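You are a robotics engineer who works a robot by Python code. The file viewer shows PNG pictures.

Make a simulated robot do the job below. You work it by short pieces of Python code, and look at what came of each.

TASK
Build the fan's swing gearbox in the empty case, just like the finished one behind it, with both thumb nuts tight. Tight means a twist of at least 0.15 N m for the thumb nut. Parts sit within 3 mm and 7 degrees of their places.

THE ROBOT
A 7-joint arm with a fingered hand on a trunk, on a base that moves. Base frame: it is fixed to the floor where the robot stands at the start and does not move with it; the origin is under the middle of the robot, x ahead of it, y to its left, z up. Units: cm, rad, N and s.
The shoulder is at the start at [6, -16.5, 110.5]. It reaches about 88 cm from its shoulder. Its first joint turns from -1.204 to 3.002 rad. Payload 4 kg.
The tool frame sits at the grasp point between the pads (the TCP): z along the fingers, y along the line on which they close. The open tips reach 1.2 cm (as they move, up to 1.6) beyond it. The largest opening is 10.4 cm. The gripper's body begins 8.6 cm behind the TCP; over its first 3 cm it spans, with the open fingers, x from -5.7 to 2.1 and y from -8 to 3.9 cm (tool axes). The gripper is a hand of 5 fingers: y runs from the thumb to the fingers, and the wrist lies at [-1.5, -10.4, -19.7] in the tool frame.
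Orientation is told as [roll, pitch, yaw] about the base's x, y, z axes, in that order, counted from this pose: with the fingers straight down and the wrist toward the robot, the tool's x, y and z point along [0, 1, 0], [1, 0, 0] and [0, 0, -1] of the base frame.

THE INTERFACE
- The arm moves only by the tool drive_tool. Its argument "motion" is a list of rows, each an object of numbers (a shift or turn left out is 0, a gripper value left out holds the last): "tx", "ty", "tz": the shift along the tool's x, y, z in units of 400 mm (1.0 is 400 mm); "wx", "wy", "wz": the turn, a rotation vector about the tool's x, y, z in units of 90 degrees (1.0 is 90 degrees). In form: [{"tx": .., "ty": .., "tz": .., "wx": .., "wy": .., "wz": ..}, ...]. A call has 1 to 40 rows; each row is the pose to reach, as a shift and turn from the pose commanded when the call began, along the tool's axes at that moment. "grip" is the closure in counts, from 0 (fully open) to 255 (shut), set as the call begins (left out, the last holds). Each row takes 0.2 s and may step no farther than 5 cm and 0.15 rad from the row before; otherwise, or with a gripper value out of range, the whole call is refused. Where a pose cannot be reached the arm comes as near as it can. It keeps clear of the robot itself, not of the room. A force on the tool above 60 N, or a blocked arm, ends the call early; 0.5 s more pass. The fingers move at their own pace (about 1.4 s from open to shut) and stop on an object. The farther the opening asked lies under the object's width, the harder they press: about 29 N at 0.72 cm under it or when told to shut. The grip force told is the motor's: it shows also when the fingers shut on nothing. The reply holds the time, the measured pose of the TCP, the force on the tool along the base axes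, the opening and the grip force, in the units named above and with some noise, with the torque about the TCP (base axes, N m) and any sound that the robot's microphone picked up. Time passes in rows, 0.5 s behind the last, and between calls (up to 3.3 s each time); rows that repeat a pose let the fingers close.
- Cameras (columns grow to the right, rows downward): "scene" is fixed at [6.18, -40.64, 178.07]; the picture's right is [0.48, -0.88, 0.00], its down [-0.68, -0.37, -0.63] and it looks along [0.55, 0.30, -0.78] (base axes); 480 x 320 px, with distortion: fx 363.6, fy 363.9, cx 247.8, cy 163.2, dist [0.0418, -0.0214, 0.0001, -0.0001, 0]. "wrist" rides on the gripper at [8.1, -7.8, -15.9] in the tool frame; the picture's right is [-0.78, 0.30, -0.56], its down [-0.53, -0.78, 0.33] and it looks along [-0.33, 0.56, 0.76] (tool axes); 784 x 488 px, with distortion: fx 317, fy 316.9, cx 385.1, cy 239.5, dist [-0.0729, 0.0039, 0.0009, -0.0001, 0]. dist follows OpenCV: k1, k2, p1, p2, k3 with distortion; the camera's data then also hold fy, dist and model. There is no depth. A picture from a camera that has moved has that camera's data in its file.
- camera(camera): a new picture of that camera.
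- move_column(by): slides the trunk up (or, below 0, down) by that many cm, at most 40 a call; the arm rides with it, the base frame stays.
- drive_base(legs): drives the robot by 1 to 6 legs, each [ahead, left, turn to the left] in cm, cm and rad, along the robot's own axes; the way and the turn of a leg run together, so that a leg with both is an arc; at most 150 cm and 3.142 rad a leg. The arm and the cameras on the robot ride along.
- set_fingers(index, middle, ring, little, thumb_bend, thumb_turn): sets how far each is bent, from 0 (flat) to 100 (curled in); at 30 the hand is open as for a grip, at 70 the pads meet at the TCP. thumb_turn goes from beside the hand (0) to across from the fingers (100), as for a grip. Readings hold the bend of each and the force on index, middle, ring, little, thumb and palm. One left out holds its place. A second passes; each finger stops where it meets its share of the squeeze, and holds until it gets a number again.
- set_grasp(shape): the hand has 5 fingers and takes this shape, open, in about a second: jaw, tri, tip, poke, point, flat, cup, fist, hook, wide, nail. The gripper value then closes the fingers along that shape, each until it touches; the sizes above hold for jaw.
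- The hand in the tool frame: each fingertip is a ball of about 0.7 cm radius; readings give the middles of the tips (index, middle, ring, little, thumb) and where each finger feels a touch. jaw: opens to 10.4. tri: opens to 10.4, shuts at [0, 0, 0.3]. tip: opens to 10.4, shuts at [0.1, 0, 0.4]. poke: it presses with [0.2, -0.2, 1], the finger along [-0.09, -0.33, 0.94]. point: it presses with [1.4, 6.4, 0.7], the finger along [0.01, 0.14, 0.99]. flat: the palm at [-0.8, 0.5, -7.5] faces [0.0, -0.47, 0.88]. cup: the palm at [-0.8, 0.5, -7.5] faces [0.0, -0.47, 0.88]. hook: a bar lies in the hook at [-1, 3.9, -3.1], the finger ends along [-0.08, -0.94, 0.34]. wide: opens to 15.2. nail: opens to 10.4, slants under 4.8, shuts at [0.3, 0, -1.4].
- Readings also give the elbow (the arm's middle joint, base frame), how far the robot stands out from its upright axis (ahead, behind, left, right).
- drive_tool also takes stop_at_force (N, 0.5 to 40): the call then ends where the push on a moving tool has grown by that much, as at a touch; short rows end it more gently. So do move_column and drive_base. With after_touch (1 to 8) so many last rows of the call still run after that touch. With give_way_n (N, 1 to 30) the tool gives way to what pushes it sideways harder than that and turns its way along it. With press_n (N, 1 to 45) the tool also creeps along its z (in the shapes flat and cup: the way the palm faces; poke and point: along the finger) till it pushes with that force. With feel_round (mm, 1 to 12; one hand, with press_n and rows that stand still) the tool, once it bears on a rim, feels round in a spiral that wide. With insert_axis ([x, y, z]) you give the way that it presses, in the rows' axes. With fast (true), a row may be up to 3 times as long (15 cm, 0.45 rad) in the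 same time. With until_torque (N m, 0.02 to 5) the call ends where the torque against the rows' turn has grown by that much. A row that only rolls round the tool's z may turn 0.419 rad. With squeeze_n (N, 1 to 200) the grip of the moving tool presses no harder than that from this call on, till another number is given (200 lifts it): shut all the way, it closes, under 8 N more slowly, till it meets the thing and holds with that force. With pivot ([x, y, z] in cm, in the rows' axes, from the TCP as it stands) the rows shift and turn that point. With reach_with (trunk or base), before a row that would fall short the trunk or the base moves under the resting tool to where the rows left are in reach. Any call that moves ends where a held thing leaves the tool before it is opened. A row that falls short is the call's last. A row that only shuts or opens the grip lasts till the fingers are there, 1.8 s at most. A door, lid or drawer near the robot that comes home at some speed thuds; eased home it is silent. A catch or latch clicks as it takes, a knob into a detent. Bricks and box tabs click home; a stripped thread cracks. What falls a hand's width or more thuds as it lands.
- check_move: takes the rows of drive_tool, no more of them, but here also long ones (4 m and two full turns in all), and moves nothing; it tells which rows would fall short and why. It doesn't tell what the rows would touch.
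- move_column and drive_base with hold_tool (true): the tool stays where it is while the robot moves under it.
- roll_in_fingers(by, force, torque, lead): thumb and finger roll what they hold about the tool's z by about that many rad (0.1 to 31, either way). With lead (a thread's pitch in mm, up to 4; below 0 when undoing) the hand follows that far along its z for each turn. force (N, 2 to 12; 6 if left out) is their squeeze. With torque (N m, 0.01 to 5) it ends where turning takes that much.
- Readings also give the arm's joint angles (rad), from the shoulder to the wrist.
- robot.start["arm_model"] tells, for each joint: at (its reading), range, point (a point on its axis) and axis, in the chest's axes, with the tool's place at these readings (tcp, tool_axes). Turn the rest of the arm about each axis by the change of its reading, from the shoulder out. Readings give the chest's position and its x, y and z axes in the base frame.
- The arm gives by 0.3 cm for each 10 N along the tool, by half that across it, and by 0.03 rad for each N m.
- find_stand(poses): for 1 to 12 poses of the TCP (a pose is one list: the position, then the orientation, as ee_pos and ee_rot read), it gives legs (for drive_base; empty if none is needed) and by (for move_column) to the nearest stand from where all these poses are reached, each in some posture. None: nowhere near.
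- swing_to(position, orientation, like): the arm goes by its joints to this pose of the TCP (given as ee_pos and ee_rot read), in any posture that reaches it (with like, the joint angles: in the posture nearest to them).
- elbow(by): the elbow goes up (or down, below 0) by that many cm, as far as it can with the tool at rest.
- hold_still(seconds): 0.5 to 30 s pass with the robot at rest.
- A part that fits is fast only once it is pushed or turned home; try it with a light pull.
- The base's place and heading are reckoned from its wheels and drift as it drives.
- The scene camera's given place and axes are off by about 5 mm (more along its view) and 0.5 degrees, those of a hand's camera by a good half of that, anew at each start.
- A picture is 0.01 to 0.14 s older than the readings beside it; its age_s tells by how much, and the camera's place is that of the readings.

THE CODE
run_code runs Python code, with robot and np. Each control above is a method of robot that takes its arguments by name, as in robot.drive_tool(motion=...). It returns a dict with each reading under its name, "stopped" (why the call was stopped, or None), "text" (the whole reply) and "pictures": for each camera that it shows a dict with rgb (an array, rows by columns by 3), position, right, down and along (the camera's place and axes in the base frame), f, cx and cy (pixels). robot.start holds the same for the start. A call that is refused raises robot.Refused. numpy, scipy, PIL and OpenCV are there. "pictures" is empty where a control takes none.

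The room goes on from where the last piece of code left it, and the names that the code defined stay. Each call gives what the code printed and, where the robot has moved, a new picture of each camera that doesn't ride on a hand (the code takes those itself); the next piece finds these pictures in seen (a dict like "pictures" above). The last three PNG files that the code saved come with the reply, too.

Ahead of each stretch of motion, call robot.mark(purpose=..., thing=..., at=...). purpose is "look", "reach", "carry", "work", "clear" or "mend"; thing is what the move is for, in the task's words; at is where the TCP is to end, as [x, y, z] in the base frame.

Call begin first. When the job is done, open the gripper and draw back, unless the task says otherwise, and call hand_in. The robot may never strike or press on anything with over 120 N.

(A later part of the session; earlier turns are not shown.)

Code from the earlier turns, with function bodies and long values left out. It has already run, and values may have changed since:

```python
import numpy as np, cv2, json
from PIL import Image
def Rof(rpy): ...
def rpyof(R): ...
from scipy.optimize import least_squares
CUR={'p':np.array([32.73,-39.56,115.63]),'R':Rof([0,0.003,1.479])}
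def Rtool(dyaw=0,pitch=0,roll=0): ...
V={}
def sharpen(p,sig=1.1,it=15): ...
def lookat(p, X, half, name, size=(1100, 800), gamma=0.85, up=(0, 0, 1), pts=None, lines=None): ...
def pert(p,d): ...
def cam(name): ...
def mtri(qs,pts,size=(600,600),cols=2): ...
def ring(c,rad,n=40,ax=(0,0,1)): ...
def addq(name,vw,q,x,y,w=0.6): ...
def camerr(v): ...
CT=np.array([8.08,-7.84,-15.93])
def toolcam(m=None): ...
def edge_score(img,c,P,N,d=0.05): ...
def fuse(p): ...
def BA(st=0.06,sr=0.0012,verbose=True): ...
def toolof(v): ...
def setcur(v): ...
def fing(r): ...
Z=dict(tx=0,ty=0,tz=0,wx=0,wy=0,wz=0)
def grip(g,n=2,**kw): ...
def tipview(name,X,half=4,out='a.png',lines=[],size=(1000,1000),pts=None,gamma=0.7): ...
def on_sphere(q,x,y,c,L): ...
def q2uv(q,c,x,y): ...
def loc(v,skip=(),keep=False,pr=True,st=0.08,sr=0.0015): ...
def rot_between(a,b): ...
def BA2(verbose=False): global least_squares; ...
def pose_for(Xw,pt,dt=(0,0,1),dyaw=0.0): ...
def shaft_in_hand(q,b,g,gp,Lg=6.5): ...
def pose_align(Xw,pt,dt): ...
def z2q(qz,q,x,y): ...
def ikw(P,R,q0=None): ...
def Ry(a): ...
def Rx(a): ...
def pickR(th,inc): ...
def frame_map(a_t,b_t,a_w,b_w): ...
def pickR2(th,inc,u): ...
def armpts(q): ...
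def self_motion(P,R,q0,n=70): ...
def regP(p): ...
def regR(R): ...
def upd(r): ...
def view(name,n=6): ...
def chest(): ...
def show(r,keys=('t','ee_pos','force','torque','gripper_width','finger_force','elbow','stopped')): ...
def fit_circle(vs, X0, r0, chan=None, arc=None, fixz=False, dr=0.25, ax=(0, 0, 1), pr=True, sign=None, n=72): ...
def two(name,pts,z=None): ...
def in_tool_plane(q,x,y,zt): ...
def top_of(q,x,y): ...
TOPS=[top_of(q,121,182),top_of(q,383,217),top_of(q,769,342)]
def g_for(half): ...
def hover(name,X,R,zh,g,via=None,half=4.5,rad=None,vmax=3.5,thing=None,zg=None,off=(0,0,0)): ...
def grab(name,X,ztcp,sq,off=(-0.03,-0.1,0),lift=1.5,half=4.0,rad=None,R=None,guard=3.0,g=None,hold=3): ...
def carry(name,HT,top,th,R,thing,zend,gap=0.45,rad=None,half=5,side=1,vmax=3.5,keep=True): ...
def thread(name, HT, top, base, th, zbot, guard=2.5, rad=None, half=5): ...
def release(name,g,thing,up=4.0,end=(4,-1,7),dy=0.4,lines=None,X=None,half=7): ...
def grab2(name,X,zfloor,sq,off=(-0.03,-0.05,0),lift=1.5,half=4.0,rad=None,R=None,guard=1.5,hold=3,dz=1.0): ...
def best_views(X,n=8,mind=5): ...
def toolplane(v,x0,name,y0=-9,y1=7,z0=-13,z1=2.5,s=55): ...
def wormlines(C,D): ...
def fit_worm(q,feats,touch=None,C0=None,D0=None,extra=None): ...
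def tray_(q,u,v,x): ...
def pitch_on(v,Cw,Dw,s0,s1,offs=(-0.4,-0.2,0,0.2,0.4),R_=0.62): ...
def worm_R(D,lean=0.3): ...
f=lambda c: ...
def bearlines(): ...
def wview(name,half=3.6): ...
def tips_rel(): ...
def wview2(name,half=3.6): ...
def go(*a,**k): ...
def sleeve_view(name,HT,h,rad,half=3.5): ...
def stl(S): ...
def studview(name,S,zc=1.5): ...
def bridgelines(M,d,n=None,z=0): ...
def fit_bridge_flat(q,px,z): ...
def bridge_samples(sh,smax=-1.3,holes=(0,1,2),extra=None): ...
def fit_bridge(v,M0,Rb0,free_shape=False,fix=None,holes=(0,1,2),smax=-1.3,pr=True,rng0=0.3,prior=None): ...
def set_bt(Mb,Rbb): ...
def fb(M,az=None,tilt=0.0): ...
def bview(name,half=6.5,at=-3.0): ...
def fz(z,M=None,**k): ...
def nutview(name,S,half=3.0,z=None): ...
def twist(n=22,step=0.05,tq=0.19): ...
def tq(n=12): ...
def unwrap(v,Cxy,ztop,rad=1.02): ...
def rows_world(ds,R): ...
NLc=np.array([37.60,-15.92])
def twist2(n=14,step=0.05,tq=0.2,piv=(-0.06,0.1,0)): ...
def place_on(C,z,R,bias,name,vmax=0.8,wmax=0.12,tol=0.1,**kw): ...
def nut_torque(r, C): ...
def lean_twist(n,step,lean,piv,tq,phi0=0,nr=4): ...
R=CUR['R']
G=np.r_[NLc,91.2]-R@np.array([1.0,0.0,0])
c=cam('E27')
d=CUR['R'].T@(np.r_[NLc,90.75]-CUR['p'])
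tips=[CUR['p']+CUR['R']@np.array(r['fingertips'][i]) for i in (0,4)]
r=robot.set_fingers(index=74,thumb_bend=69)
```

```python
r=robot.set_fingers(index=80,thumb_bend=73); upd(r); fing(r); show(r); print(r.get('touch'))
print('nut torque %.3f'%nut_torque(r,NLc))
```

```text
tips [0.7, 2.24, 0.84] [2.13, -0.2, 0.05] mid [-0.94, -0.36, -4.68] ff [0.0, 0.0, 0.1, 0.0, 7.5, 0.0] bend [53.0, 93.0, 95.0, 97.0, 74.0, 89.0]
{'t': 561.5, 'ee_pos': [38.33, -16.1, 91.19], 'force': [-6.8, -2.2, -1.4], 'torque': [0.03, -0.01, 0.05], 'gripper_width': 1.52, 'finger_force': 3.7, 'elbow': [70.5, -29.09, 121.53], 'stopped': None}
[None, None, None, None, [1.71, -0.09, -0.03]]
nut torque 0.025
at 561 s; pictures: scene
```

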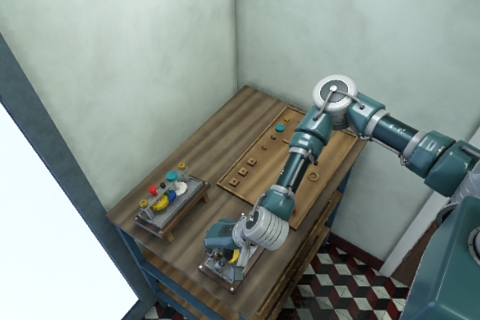

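```python
robot.mark(purpose='mend',thing='the first thumb nut',at=[37.4,-16.0,91.2])
R=Rtool(0.2,-0.01)
G=np.r_[NLc,91.17]-R@np.array([-0.25,0.05,0])
r=go([(CUR['p']+[-0.1,-0.1,1.0],CUR['R']),(G+[0.2,0,1.9],R)],vmax=0.8); fing(r)
r=robot.set_grasp(shape='jaw'); upd(r); fing(r)
p=view('E28',8); loc('E28')
robot.mark(purpose='work',thing='the first thumb nut',at=np.round(G,1).tolist())
r=go([(G+[0,0,1.2],R),(G,R)],vmax=0.4,grip=g_for(2.4),stop_at_force=5); print(r['fingertips'],r['finger forces'],r.get('touch'))
p=view('E29',8); loc('E29'); c=cam('E29')
d=CUR['R'].T@(np.r_[NLc,90.75]-CUR['p']); print('nut in tool',np.round(d,2))
tips=[CUR['p']+CUR['R']@np.array(t) for t in r['fingertips']]
q=lookat(sharpen(c,1,6),[37.6,-15.93,90.8],4.5,'a.png',(1000,900),0.85,pts=tips+[np.r_[NLc,91.15]],lines=[ring(np.r_[NLc,91.15],1.02)])
```

```text
{'t': 562.8, 'ee_pos': [37.9, -15.83, 93.13], 'force': [-0.3, 1.0, -0.2], 'torque': [0.01, -0.02, -0.01], 'gripper_width': 0.73, 'finger_force': 0.1, 'elbow': [70.58, -29.13, 122.76], 'stopped': None}
  err [0.34 0.17 0.06] [-0.001  0.003 -0.008] q [1.564, 0.328, -1.909, 1.948, 0.742, -1.25, 1.672]
  tips [0.7, 2.24, 0.84] [1.33, 0.24, 0.06] mid [-0.94, -0.36, -4.68] ff [0.0, 0.1, 0.0, 0.1, 0.1, 0.0] bend [53.0, 93.0, 95.0, 97.0, 73.0, 96.0]
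  tips [0.65, 5.7, 0.39] [0.08, -5.42, 0.32] mid [-1.06, 5.53, 0.39] ff [0.0, 0.1, 0.1, 0.1, 0.0, 0.1] bend [31.0, 33.0, 35.0, 42.0, 33.0, 97.0]
 loc E28 [ 37.74 -15.81  93.  ] vs reading [ 0.07 -0.03  0.  ] [ 0.0028 -0.0088  1.6732] {'cFL': 0.1, 'mFL': 0.1}
{'t': 566.1, 'ee_pos': [37.31, -15.93, 91.21], 'force': [0.0, -0.2, -0.5], 'torque': [0.01, -0.03, -0.02], 'gripper_width': 3.44, 'finger_force': 0.1, 'elbow': [69.94, -29.09, 121.66], 'stopped': None}
  err [-0.05  0.07  0.04] [ 0.002 -0.005  0.001] q [1.525, 0.309, -1.929, 1.923, 0.695, -1.243, 1.681]
[[0.6, 2.38, 0.38], [-1.15, 2.46, 0.4], [-2.79, 2.53, 0.05], [-4.22, 2.57, -1.23], [0.01, -2.37, 0.3]] [0.0, 0.0, 0.0, 0.0, 0.1, 0.1] None
 loc E29 [ 37.43 -15.86  91.09] vs reading [ 0.12  0.07 -0.12] [-0.0045 -0.0116  1.6807] {'cFL': 0.1, 'mFL': 0.1}
nut in tool [-0.16 -0.09  0.34]
at 566 s; pictures: scene, a.png
```

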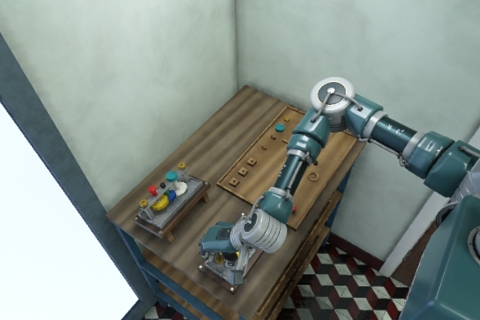

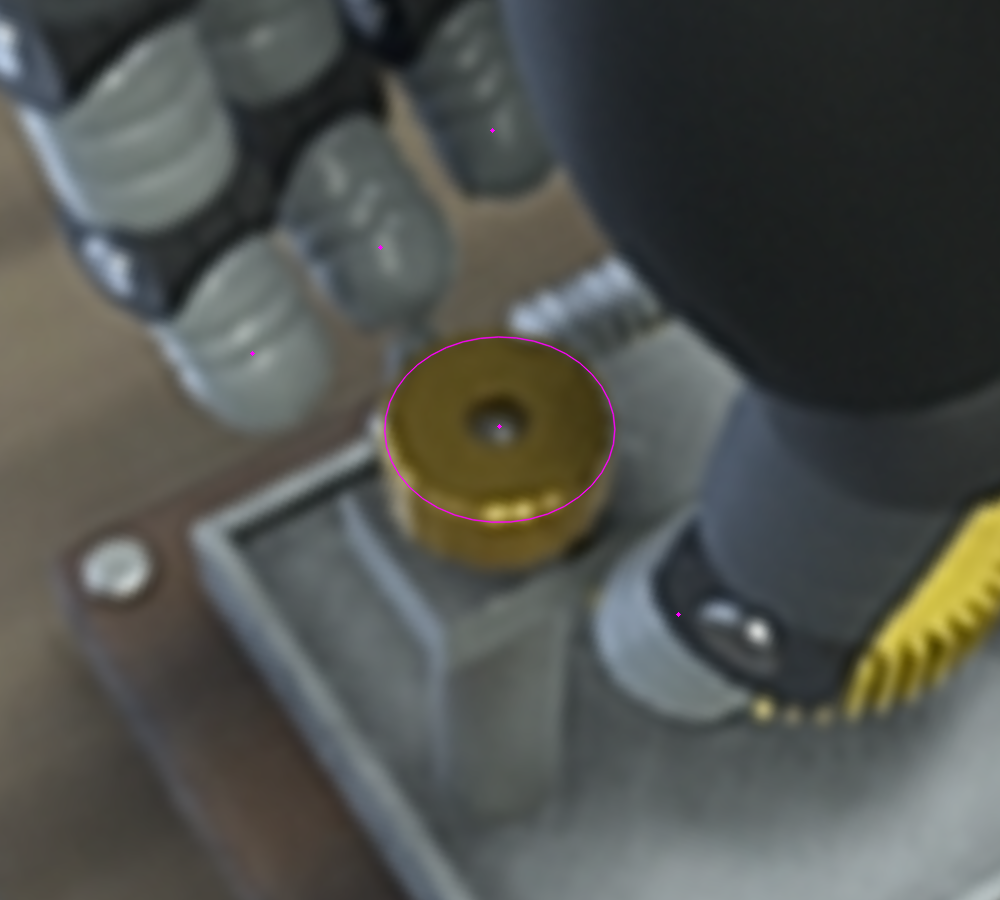

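```python
def cfit(r):
    T=[t for t in (r.get('touch') or []) if t is not None]
    if len(T)<3: return None
    T=np.array(T)[:,:2]; s=least_squares(lambda c:np.linalg.norm(T-c,axis=1)-1.02,[0,0]); c=s.x
    print('  nut centre',np.round(c,2),'angles',np.round(np.degrees(np.arctan2(T[:,1]-c[1],T[:,0]-c[0]))),'tq',r['torque'][2],'F tool',np.round(Rof(r['ee_rot']).T@np.array(r['force']),1)); return c
r=robot.drive_tool(motion=[Z]*4,grip=246,squeeze_n=200); upd(r); show(r); fing(r); print(r.get('touch')); cc=cfit(r)
```

```text
{'t': 568.2, 'ee_pos': [37.36, -16.13, 91.17], 'force': [-1.9, -2.8, -0.1], 'torque': [0.06, 0.01, 0.01], 'gripper_width': 1.08, 'finger_force': 28.5, 'elbow': [69.94, -29.09, 121.66], 'stopped': None}
  tips [0.55, 1.29, 0.29] [0.04, -1.29, 0.16] mid [-1.1, 1.29, 0.45] ff [15.6, 13.6, 0.0, 0.0, 24.8, 0.0] bend [67.0, 65.0, 70.0, 70.0, 64.0, 100.0]
[[0.47, 0.94, 0.37], [-0.86, 1.03, 0.4], None, None, [-0.12, -0.79, 0.22]]
  nut centre [-0.25  0.22] angles [ 45. 127. -83.] tq 0.01 F tool [ 2.2 -2.6  0.1]
at 568 s; pictures: scene
```

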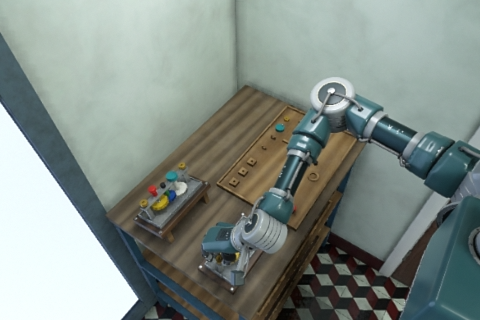

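```python
def tighten(C,steps=((5,0.06),(2,0.06),(2,0.06),(2,0.06),(2,0.06),(2,0.06)),piv=(-0.15,0.25,0),goal=0.22,gopen=None):
    log=[]
    for n,st in steps:
        r=robot.drive_tool(motion=[dict(wz=(i+1)*st/(np.pi/2)) for i in range(n)],until_torque=0.25,pivot=list(piv)); upd(r)
        T=[t for t in (r.get('touch') or []) if t is not None]
        print(r['t'],'yaw',r['ee_rot'][2],'ff',r['finger forces'],'tips',r['fingertips'][0],r['fingertips'][1],r['fingertips'][4],r['stopped'])
        c=cfit(r)
        if c is None: print('  lost a contact; tq',r['torque'][2]); break
        Ft=Rof(r['ee_rot']).T@np.array(r['force']); tq=r['torque'][2]+(c[0]*Ft[1]-c[1]*Ft[0])/100; log.append(tq); print('  nut torque %.3f'%tq)
        A=np.degrees(np.arctan2(np.array(T)[:,1]-c[1],np.array(T)[:,0]-c[0]))
        if r['stopped'] or (len(log)>1 and np.mean(log[-2:])>goal) or A[-1]<-108 or A[-1]>-62 or A[1]>155 or A[1]<0: break
    r=robot.drive_tool(motion=[Z]*2,grip=g_for(2.4)); upd(r); show(r); return log
log=tighten(NLc)
p=view('E30',12); loc('E30'); c=cam('E30')
Image.fromarray(np.vstack([unwrap(n,NLc,91.15) for n in ['E19','E22','E24','E25','E27','E29','E30']])).save('b.png')
```

```text
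569.7 yaw 1.382 ff [13.2, 10.3, 0.1, 0.0, 21.3, 0.0] tips [0.77, 1.12, 0.33] [-1.09, 1.45, 0.52] [-0.34, -1.41, 0.14] None
  nut centre [-0.33  0.14] angles [ 38. 123. -87.] tq 0.09 F tool [ 2.9 -0.8 -0.3]
  nut torque 0.088
570.6 yaw 1.268 ff [13.6, 11.1, 0.1, 0.1, 24.2, 0.0] tips [0.84, 1.1, 0.2] [-1.01, 1.44, 0.44] [-0.42, -1.3, 0.21] None
  nut centre [-0.31  0.2 ] angles [ 33. 128. -92.] tq 0.16 F tool [ 1.5 -3.1  0.4]
  nut torque 0.167
571.4 yaw 1.138 ff [0.1, 7.0, 0.0, 0.1, 0.0, 0.0] tips [0.49, 0.84, 0.2] [-1.07, 0.99, 0.38] [1.0, 0.51, -0.42] None
  lost a contact; tq 0.08
{'t': 574.1, 'ee_pos': [37.6, -13.57, 91.55], 'force': [-0.5, 33.1, -0.5], 'torque': [0.13, 0.02, -0.22], 'gripper_width': 3.89, 'finger_force': 0.2, 'elbow': [64.85, -27.76, 120.13], 'stopped': None}
 loc E30 [ 37.69 -13.66  91.66] vs reading [ 0.09 -0.09  0.11] [ 0.016  -0.0381  1.1114] {'cFL': 0.2, 'cFR': 0.1, 'mFL': 0.1}
at 574 s; pictures: scene, b.png
```

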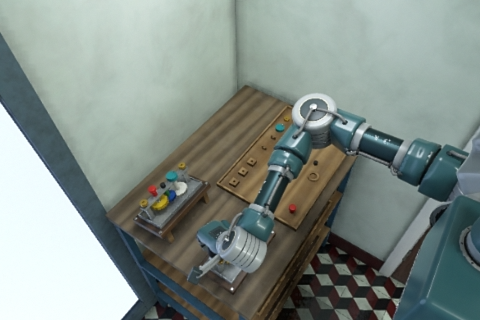

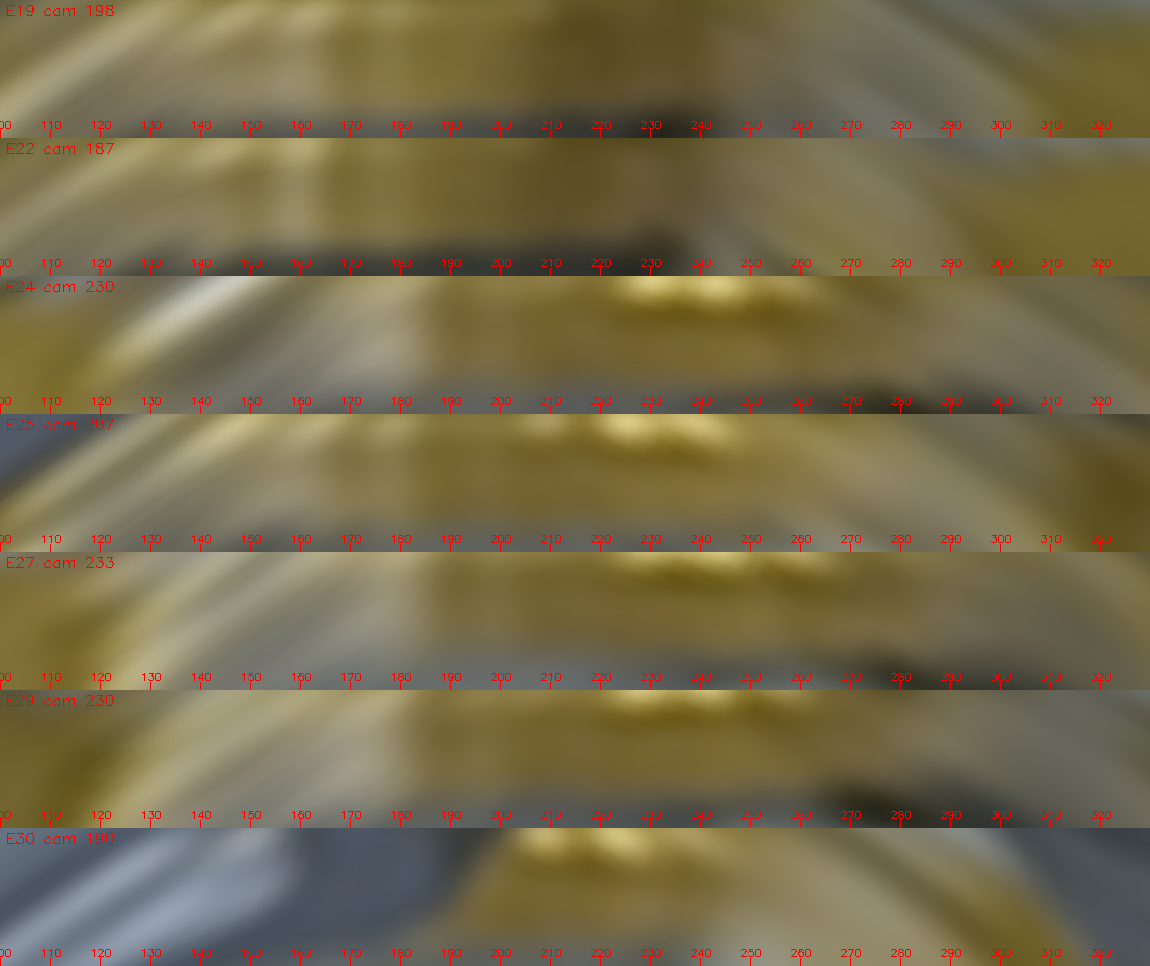

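```python
print(CUR['r']['text'])
c=cam('E30'); r=CUR['r']
tips=[CUR['p']+CUR['R']@np.array(t) for t in r['fingertips']]; print(np.round(tips,2))
q=lookat(sharpen(c,1,6),[37.6,-15.93,90.8],7,'a.png',(1000,900),0.85,pts=tips+[np.r_[NLc,91.15]],lines=[ring(np.r_[NLc,91.15],1.02)])
```

```text
t: 574.1
ee_pos: [37.6, -13.57, 91.55]
ee_rot: [0.015, -0.038, 1.109]
force: [-0.5, 33.1, -0.5]
mean force: [0.9, 20.05, -0.94]
torque: [0.13, 0.02, -0.22]
gripper_width: 3.89
finger_force: 0.2
shape: jaw
bend: [56.0, 57.0, 57.0, 57.0, 48.0, 99.0]
finger forces: [0.0, 0.0, 0.1, 0.1, 30.0, 0.0]
fingertips: [[0.63, 2.4, 0.37], [-1.07, 2.42, 0.44], [-2.79, 2.57, -0.04], [-4.34, 2.68, -1.28], [0.54, -0.97, -0.08]]
touch: [-, -, -, -, [-0.09, -1.46, 0.44]]
joint angles: [1.494, 0.159, -1.855, 1.789, 0.808, -1.621, 2.105]
elbow: [64.85, -27.76, 120.13]
joints allow a turn about the tool's z of: [1.396, -1.396]
trunk travel left (down, up): [-72.8, 18.2]
robot x, y, heading: [41.49, -65.41, 1.477]
stands out: [56.6, 24.0, 24.0, 26.1]
chest position: [41.57, -64.28, 123.26]
chest axes: [[0.0933, 0.9956, -0.0092], [-0.9956, 0.0933, 0.0004], [0.0013, 0.0091, 1.0]]
stops so far: 1
[[ 38.19 -11.22  91.39]
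 [ 39.73 -11.95  91.29]
 [ 41.33 -12.6   91.75]
 [ 42.77 -13.24  92.97]
 [ 36.78 -14.3   91.71]]
at 574 s; pictures: a.png
```

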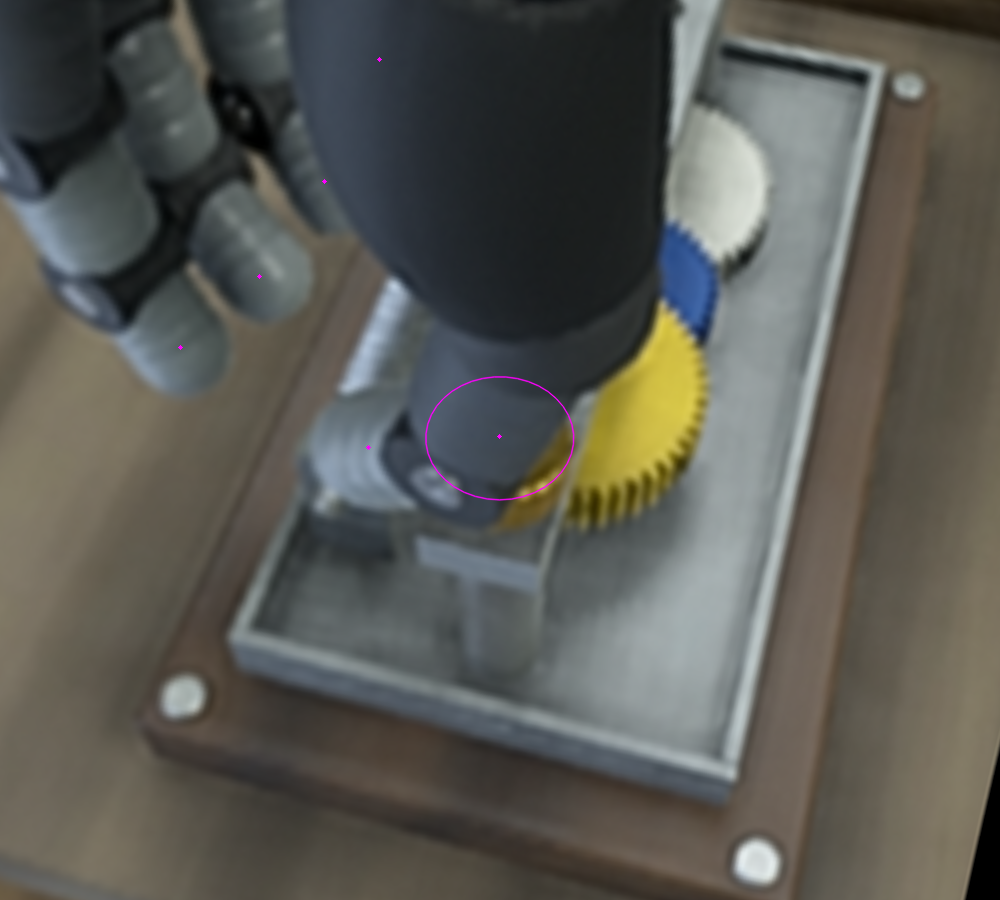

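```python
robot.mark(purpose='mend',thing='the first thumb nut',at=[37.6,-14.2,93.2])
R=CUR['R']
r=robot.drive_tool(motion=rows_world([(0,0.8,0.05),(0,1.6,0.2),(0,2.2,0.5),(0,2.4,1.0),(0,2.2,1.6),(0,1.8,2.1)],R),grip=g_for(1.1)); upd(r); show(r); fing(r); print(r.get('touch'))
p=view('E31',12); loc('E31'); c=cam('E31')
q=lookat(sharpen(c,1,6),[38.6,-15.93,90.0],6,'a.png',(1000,900),0.85,pts=[np.r_[NLc,91.15]]+list(TOPS),lines=[ring(np.r_[NLc,91.15],1.02)])
Image.fromarray(np.vstack([unwrap(n,NLc,91.15) for n in ['E15','E19','E22','E25','E29','E31']])).save('b.png')
```

```text
{'t': 576.5, 'ee_pos': [37.21, -13.96, 93.23], 'force': [0.0, 0.1, -0.3], 'torque': [-0.02, 0.0, 0.01], 'gripper_width': 0.81, 'finger_force': 0.0, 'elbow': [64.95, -27.46, 120.69], 'stopped': None}
  tips [0.61, 1.15, 0.41] [-0.03, -1.22, 0.34] mid [-1.08, 1.14, 0.41] ff [0.0, 0.1, 0.1, 0.0, 0.0, 0.0] bend [67.0, 67.0, 66.0, 67.0, 67.0, 100.0]
None
 loc E31 [ 37.26 -13.96  93.28] vs reading [0.05 0.   0.05] [-0.0005 -0.0109  1.1405] {'cFL': 0.1, 'cFR': 0.1, 'mFL': 0.0}
at 576 s; pictures: scene, a.png, b.png
```

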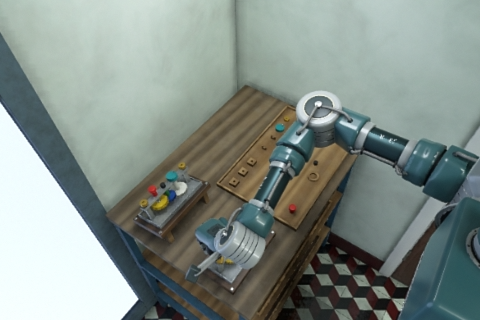

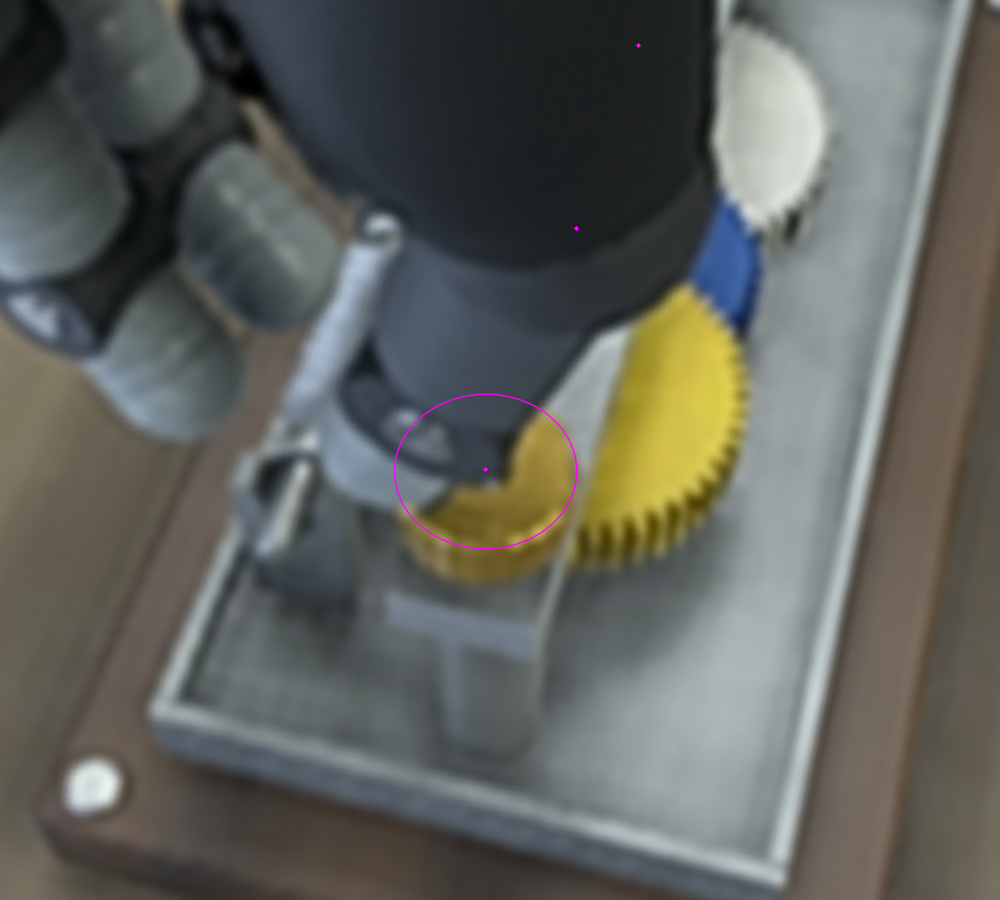

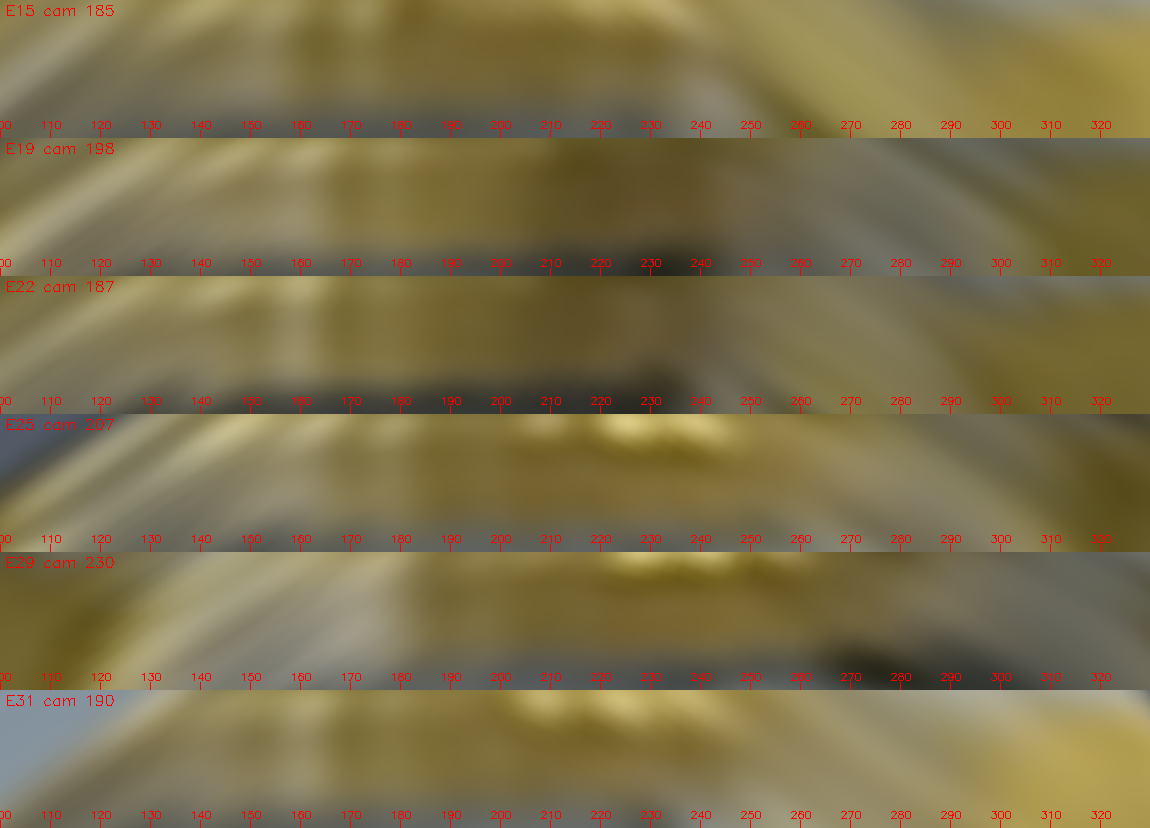

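```python
def seat_hand(C,name,dyaw=0.3,pitch=-0.1,zc=90.76,bias=(-0.27,0.1),via=None,vmax=0.8,thing=None,g=None):
    R=Rtool(dyaw,pitch); G=np.r_[C[:2],zc]-R@np.array([bias[0],bias[1],0.3])
    robot.mark(purpose='work',thing=thing,at=np.round(G,1).tolist())
    r=go((via or [])+[(G+[0,0,1.9],R),(G+[0,0,1.0],R),(G,R)],vmax=vmax,wmax=0.12,grip=g or g_for(2.4)); print(r['finger forces'],r.get('touch'))
    p=view(name,8); loc(name)
    d=CUR['R'].T@(np.r_[C[:2],zc]-CUR['p']); print('nut in tool',np.round(d,2),'G',np.round(G,2)); return d,G,R
d,G,R=seat_hand(NLc,'E32',thing='the first thumb nut',vmax=0.6)
r=CUR['r']; tips=[CUR['p']+CUR['R']@np.array(t) for t in r['fingertips']]; print(np.round(tips,2))
q=lookat(sharpen(cam('E32'),1,6),[37.6,-15.93,90.8],4.5,'a.png',(1000,900),0.85,pts=tips+[np.r_[NLc,91.15]],lines=[ring(np.r_[NLc,91.15],1.02)])
```

```text
{'t': 578.7, 'ee_pos': [37.27, -16.15, 91.05], 'force': [0.3, -0.4, 0.3], 'torque': [-0.04, 0.01, -0.01], 'gripper_width': 3.3, 'finger_force': 0.1, 'elbow': [71.01, -29.39, 121.55], 'stopped': None}
  err [-0.09 -0.05  0.  ] [-0.001 -0.001  0.001] q [1.52, 0.342, -1.976, 1.979, 0.545, -1.183, 1.695]
[0.0, 0.1, 0.1, 0.1, 0.0, 0.1] None
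 loc E32 [ 37.38 -16.11  91.  ] vs reading [ 0.11  0.04 -0.05] [ 0.0003 -0.0988  1.7817] {'cFL': 0.1, 'mFL': 0.1}
nut in tool [-0.25  0.12  0.25] G [ 37.36 -16.1   91.05]
[[ 36.31 -13.97  90.91]
 [ 37.93 -13.52  90.79]
 [ 39.59 -13.11  91.08]
 [ 41.04 -12.78  92.45]
 [ 37.9  -18.54  90.45]]
at 579 s; pictures: scene, a.png
```

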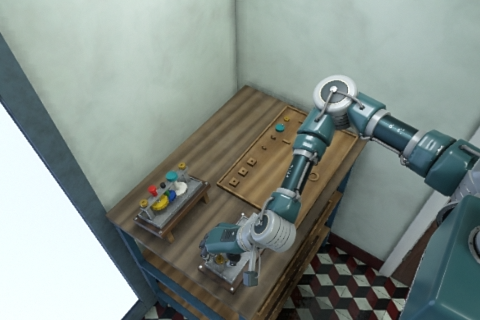

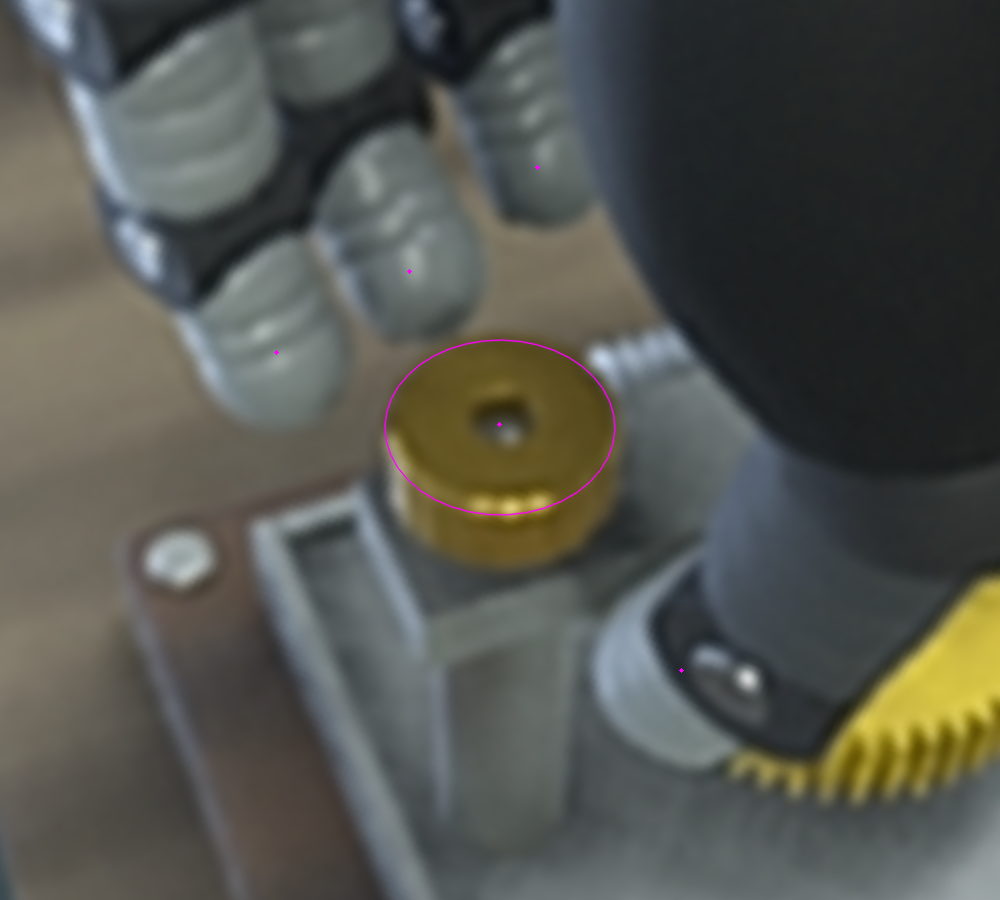

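```python
def tighten(steps=((6,0.06),(2,0.05),(2,0.05),(2,0.05),(2,0.05)),piv=(-0.2,0.2,0.3),goal=0.2,g=246):
    log=[]; r=robot.drive_tool(motion=[Z]*4,grip=g,squeeze_n=200); upd(r); fing(r); print(r.get('touch'))
    if cfit(r) is None: return log,False
    ax=Rof(r['ee_rot']).T@np.array([0,0,-1.0]); ok=True
    for n,st in steps:
        r=robot.drive_tool(motion=[dict(zip(('wx','wy','wz'),(ax*(i+1)*st/(np.pi/2)).tolist())) for i in range(n)],until_torque=0.25,pivot=list(piv)); upd(r)
        T=[t for t in (r.get('touch') or []) if t is not None]
        print(r['t'],r['ee_pos'],'yaw',r['ee_rot'][2],'ff',r['finger forces'],'tips',r['fingertips'][0],r['fingertips'][1],r['fingertips'][4],r['stopped']); print('  ',r.get('touch'))
        c=cfit(r)
        if c is None: print('  lost a contact; tq',r['torque'][2]); ok=False; break
        Ft=Rof(r['ee_rot']).T@np.array(r['force']); tq=r['torque'][2]+(c[0]*Ft[1]-c[1]*Ft[0])/100; log.append(tq); print('  nut torque %.3f'%tq)
        A=np.degrees(np.arctan2(np.array(T)[:,1]-c[1],np.array(T)[:,0]-c[0]))
        if r['stopped'] or (len(log)>1 and np.mean(log[-2:])>goal) or A[-1]<-106 or A[-1]>-62 or A[1]>152 or A[1]<0: break
    if ok: r=robot.drive_tool(motion=[Z]*2,grip=g_for(2.4)); upd(r); show(r)
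    return log,ok
log,ok=tighten()
p=view('E33',12); loc('E33'); c=cam('E33')
q=lookat(sharpen(c,1,6),[37.6,-15.93,90.8],4.5,'a.png',(1000,900),0.85,pts=[np.r_[NLc,91.15]],lines=[ring(np.r_[NLc,91.15],1.02)])
Image.fromarray(np.vstack([unwrap(n,NLc,91.15) for n in ['E19','E22','E25','E31','E32','E33']])).save('b.png')
```

```text
tips [0.75, 1.2, 0.26] [0.13, -1.04, 0.16] mid [-1.1, 1.51, 0.47] ff [13.3, 11.3, 0.0, 0.0, 22.1, 0.0] bend [67.0, 63.0, 69.0, 70.0, 66.0, 100.0]
[[0.45, 0.86, 0.3], [-0.89, 1.08, 0.42], None, None, [-0.03, -0.72, 0.33]]
  nut centre [-0.35  0.23] angles [ 38. 123. -71.] tq 0.04 F tool [ 3.7 -1.8 -0.2]
582.3 [36.86, -15.83, 91.21] yaw 1.422 ff [0.0, 6.6, 0.0, 0.1, 0.1, 0.0] tips [0.6, 0.76, 0.31] [-1.07, 1.29, 0.56] [0.87, 0.55, -0.31] None
   [None, [-0.91, 0.9, 0.48], None, None, None]
  lost a contact; tq 0.09
 loc E33 [ 36.89 -15.71  91.17] vs reading [ 0.03  0.12 -0.04] [ 0.0057 -0.1036  1.4233] {'cFL': 0.1, 'cFR': 0.1, 'mFL': 0.1}
at 582 s; pictures: scene, a.png, b.png
```

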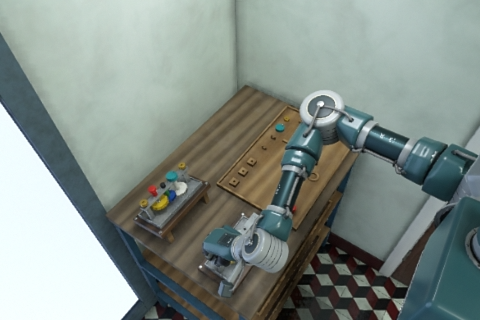

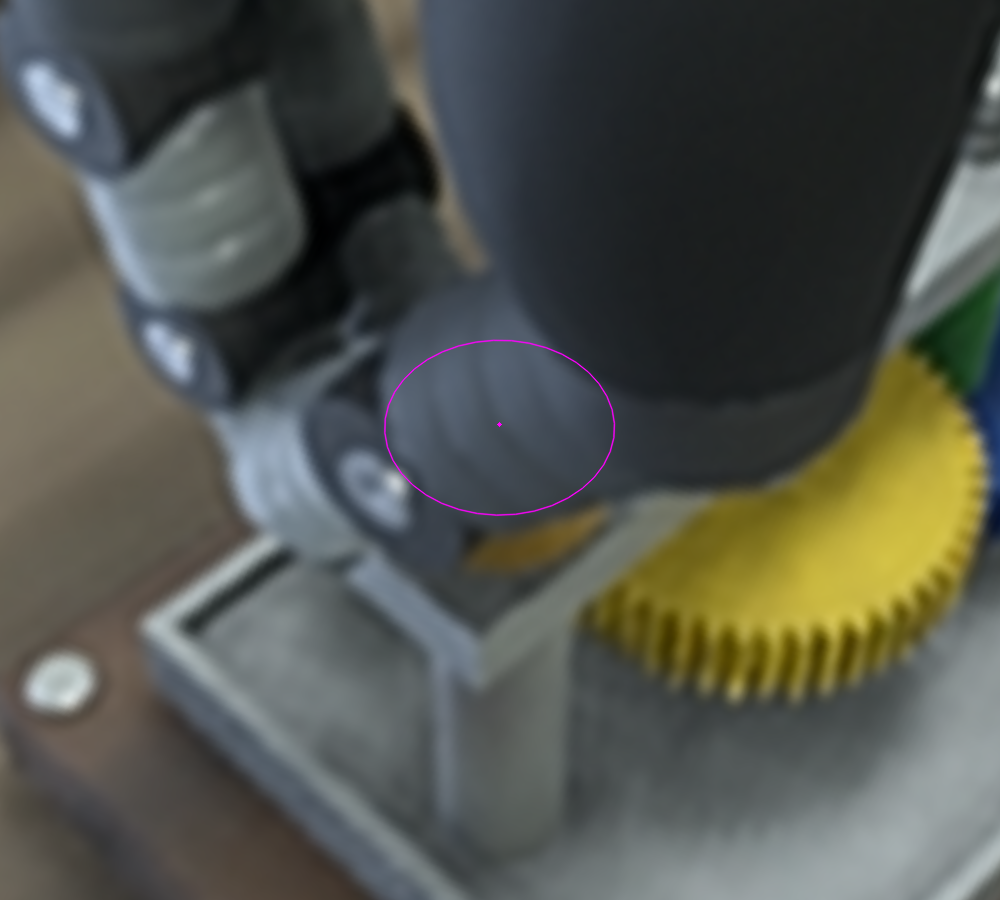

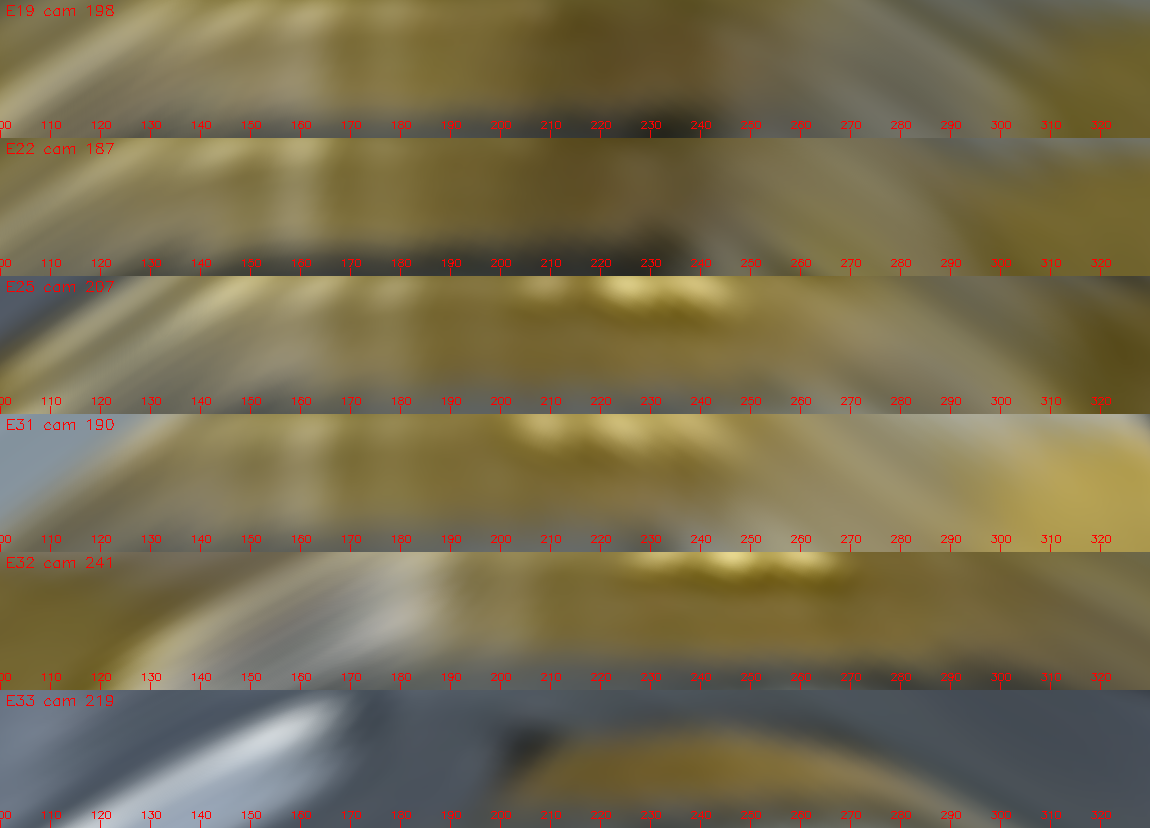

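```python
robot.mark(purpose='clear',thing='the first thumb nut',at=[38.5,-16.5,94.0])
R1=Rtool(-0.1,-0.03)
r=go([(CUR['p']+[0,0,1.5],CUR['R']),(np.array([38.5,-16.5,94.0]),R1)],vmax=1.0); fing(r); print(r.get('touch'))
r=robot.set_grasp(shape='tip'); upd(r); fing(r)
p=view('E34',12); loc('E34'); c=cam('E34')
q=lookat(sharpen(c,1,6),[41.6,-16.3,89.0],8,'a.png',(1100,900),0.85,pts=[np.r_[NLc,91.15]]+list(TOPS),lines=[ring(np.r_[NLc,91.15],1.02)])
Image.fromarray(np.vstack([unwrap(n,NLc,91.15) for n in ['E19','E22','E25','E31','E32','E34']])).save('b.png')
```

```text
{'t': 583.6, 'ee_pos': [37.63, -16.28, 92.7], 'force': [-0.2, 0.4, -0.7], 'torque': [0.03, 0.02, 0.02], 'gripper_width': 0.2, 'finger_force': 0.1, 'elbow': [67.79, -28.25, 120.26], 'stopped': 'stopped in row 4: the held thing left the tool; the commanded pose is now the measured one'}
  !! stopped in row 4: the held thing left the tool; the commanded pose is now the measured one
  err [-0.87  0.22 -1.3 ] [ 0.057 -0.007  0.026] q [1.492, 0.244, -1.874, 1.946, 0.663, -1.525, 1.927]
  tips [0.57, 0.89, 0.34] [-0.04, -0.93, 0.22] mid [-1.06, 0.83, 0.31] ff [0.0, 0.1, 0.0, 0.1, 0.0, 0.0] bend [68.0, 69.0, 68.0, 69.0, 69.0, 100.0]
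None
  tips [0.03, 5.8, 0.26] [-0.02, -5.89, 0.25] mid [-0.93, -0.46, -4.57] ff [0.0, 0.0, 0.1, 0.0, 0.1, 0.1] bend [31.0, 92.0, 93.0, 93.0, 33.0, 98.0]
 loc E34 [ 37.6  -16.21  92.67] vs reading [-0.06  0.07 -0.06] [ 0.0031 -0.0872  1.4076] {'cFL': 0.0, 'cFR': 0.1, 'mFL': 0.0}
at 584 s; pictures: scene, a.png, b.png
```

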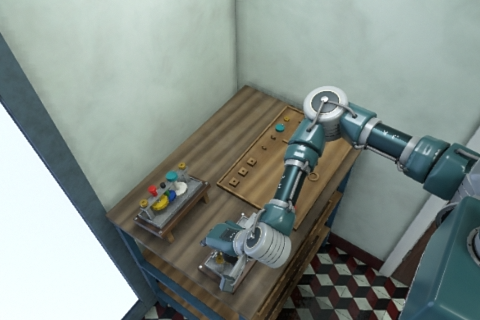

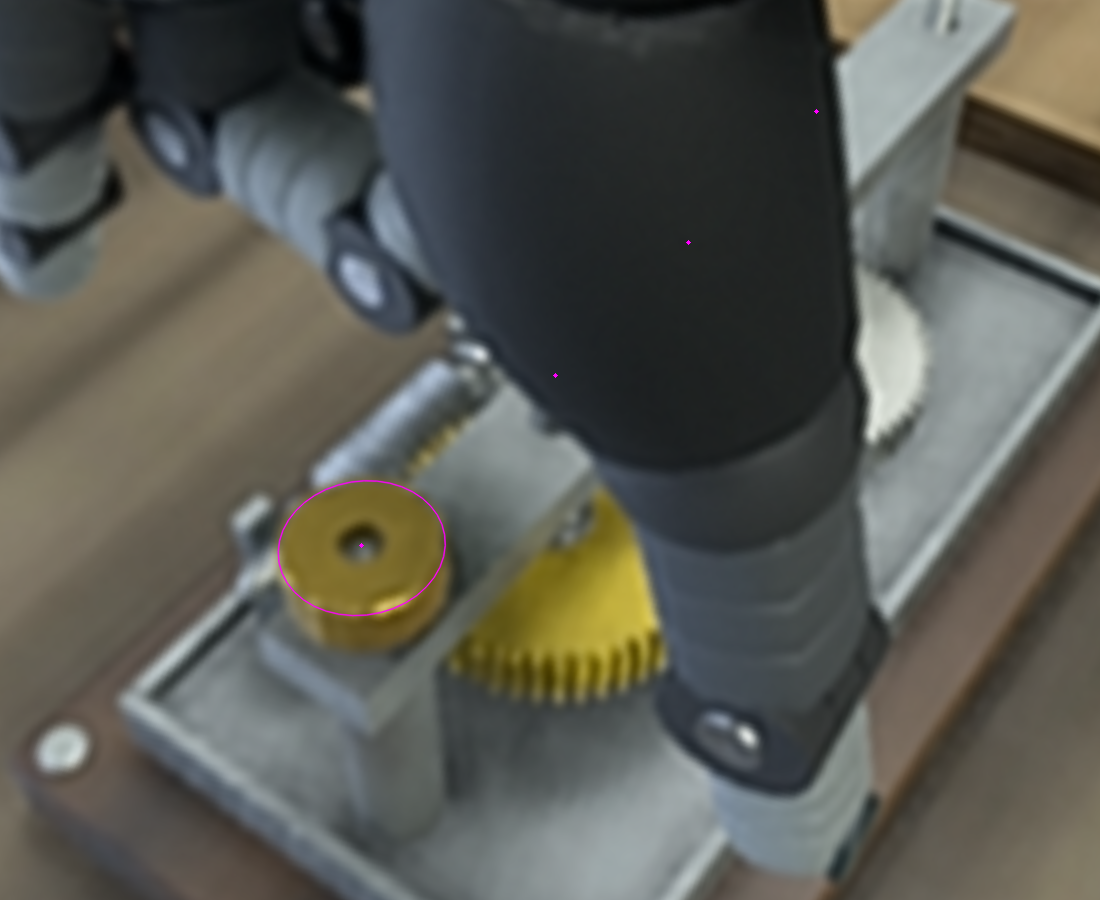

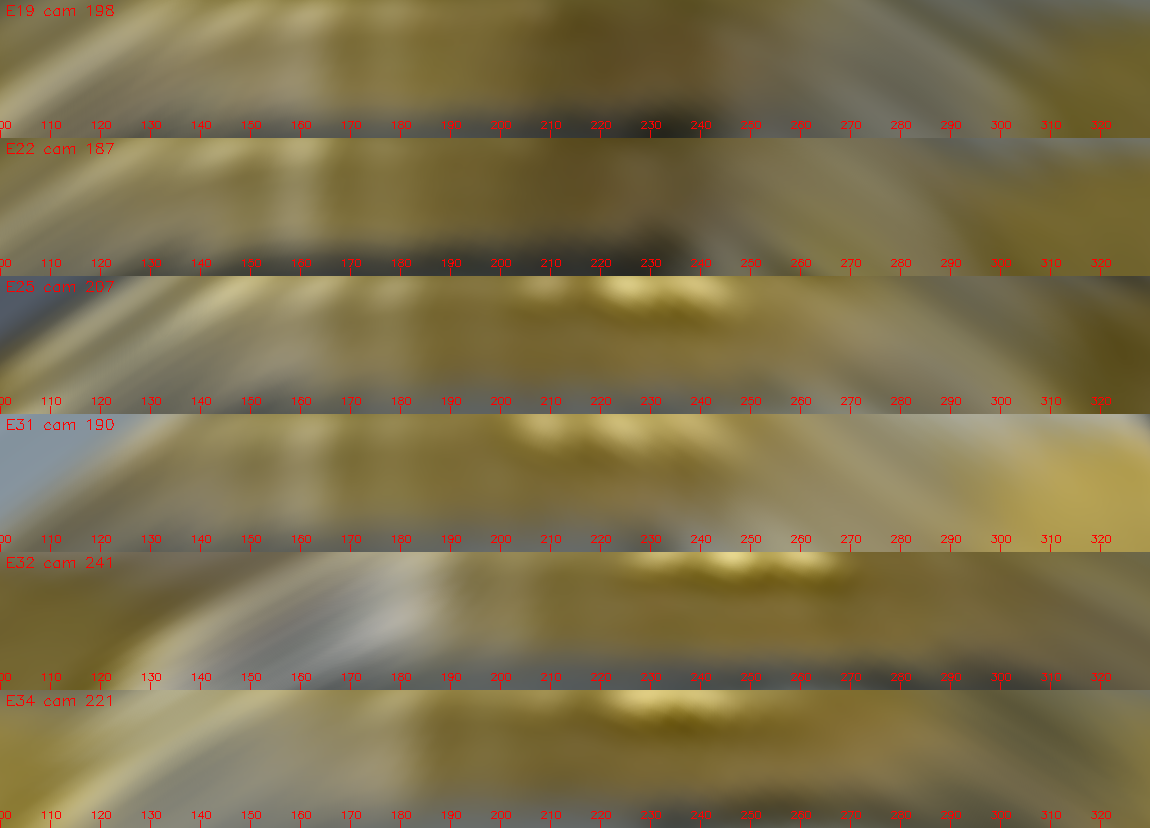

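```python
for n,p in V.items():
    if 'tcp' in p and p['tcp'][0]>86: print(n,np.round(p['tcp'],1),np.round(rpyof(p['Rt']),2))
nutA=np.array([98.72,-7.85,84.05])
for dy in (-0.2,-0.5,-0.8):
    R=Rtool(dy,-0.015); G=np.array([98.72,-7.85,86.0])
    go([(CUR['p']+[6,-0.5,2.0],CUR['R']),(G+[-7,-1,7.2],R),(G+[-1,0,2.2],R),(G,R),(G-[0,0,1.9],R)],vmax=3.5,check=True)
    print(dy,'wrist',np.round(G+R@np.array([-1.5,-10.4,-19.7]),1),'cam',np.round(G+R@CT,1))
print(best_views(nutA,4))
```

```text
L2 [ 91.1 -23.5  87. ] [ 0.   -0.    1.48]
L3 [ 91.  -23.4  84. ] [-0.    0.    1.18]
L4 [ 90.9 -23.5  85.6] [-0.    0.    1.17]
O1 [ 90.2 -30.4  86.1] [0.01 0.   0.13]
O2 [ 90.4 -30.1  85.6] [-0.    0.    0.12]
Q1 [ 95.9 -16.6  86.2] [0.   0.   0.98]
Q2 [ 95.9 -16.4  85.8] [0.   0.   0.99]
Q3 [ 96.  -16.4  84.8] [0.   0.   0.98]
Q4 [ 95.9 -16.4  85.6] [ 0.   -0.03  0.98]
Z1 [100.5 -16.6  88.4] [-0.01 -0.13 -0.07]
Z2 [100.8 -16.9  87.5] [ 0.   -0.13 -0.07]
B1 [ 90.7 -13.1  89.3] [-0.   -0.03  1.37]
B2 [ 90.6 -13.   88.8] [-0.   -0.03  1.37]
21 every row is in reach
fingertips at the last pose, as now bent (base frame): [[100.5, -2.3, 84.2], [99.5, -8.7, 88.8], [101.0, -9.4, 89.5], [102.0, -9.9, 90.0], [97.1, -13.5, 84.0]]
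-0.2 wrist [ 97.1 -18.5 105.5] cam [ 88.7 -13.3 101.8]
21 every row is in reach
fingertips at the last pose, as now bent (base frame): [[102.1, -3.1, 84.2], [99.2, -8.9, 88.8], [100.4, -9.9, 89.5], [101.2, -10.7, 90.0], [95.5, -12.8, 84.0]]
-0.5 wrist [ 94.  -17.6 105.5] cam [ 87.5 -10.1 101.8]
21 every row is in reach
fingertips at the last pose, as now bent (base frame): [[103.3, -4.3, 84.2], [98.9, -9.0, 88.8], [99.8, -10.3, 89.5], [100.3, -11.3, 90.0], [94.2, -11.6, 84.0]]
-0.8 wrist [ 91.3 -15.7 105.5] cam [ 87.4  -6.6 101.8]
[(19.0, 'Z2'), (19.8, 'Z1'), (23.6, 'Q3'), (24.2, 'Q2')]
at 584 s; pictures: scene
```

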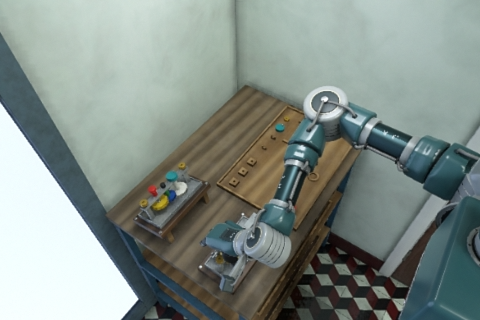

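```python
R=Rtool(-0.65,-0.015)
q=hover('F1',nutA,R,86.0,g_for(2.2),via=[(CUR['p']+[5,-0.5,2.2],Rtool(-0.1,-0.06)),(np.array([60,-15,96.0]),Rtool(-0.3,-0.03))],half=4.5,rad=1.02,thing='the second thumb nut',zg=84.1)
```

```text
{'t': 589.6, 'ee_pos': [98.84, -7.94, 86.04], 'force': [-0.6, 0.7, -0.2], 'torque': [-0.01, 0.01, -0.01], 'gripper_width': 2.91, 'finger_force': 0.0, 'elbow': [88.58, -45.47, 120.41], 'stopped': None}
  err [ 0.12 -0.09  0.04] [-0.001 -0.004  0.002] q [1.456, 1.054, -1.976, 1.122, 1.058, -0.665, 1.141]
  tips [0.0, 2.24, 0.4] [0.01, -2.24, 0.31] mid [-0.9, -0.32, -4.72] ff [0.0, 0.1, 0.0, 0.0, 0.1, 0.0] bend [58.0, 93.0, 95.0, 96.0, 59.0, 100.0]
 loc F1 no landmarks [98.75 -7.96 86.13]
at 590 s; pictures: scene, a.png
```

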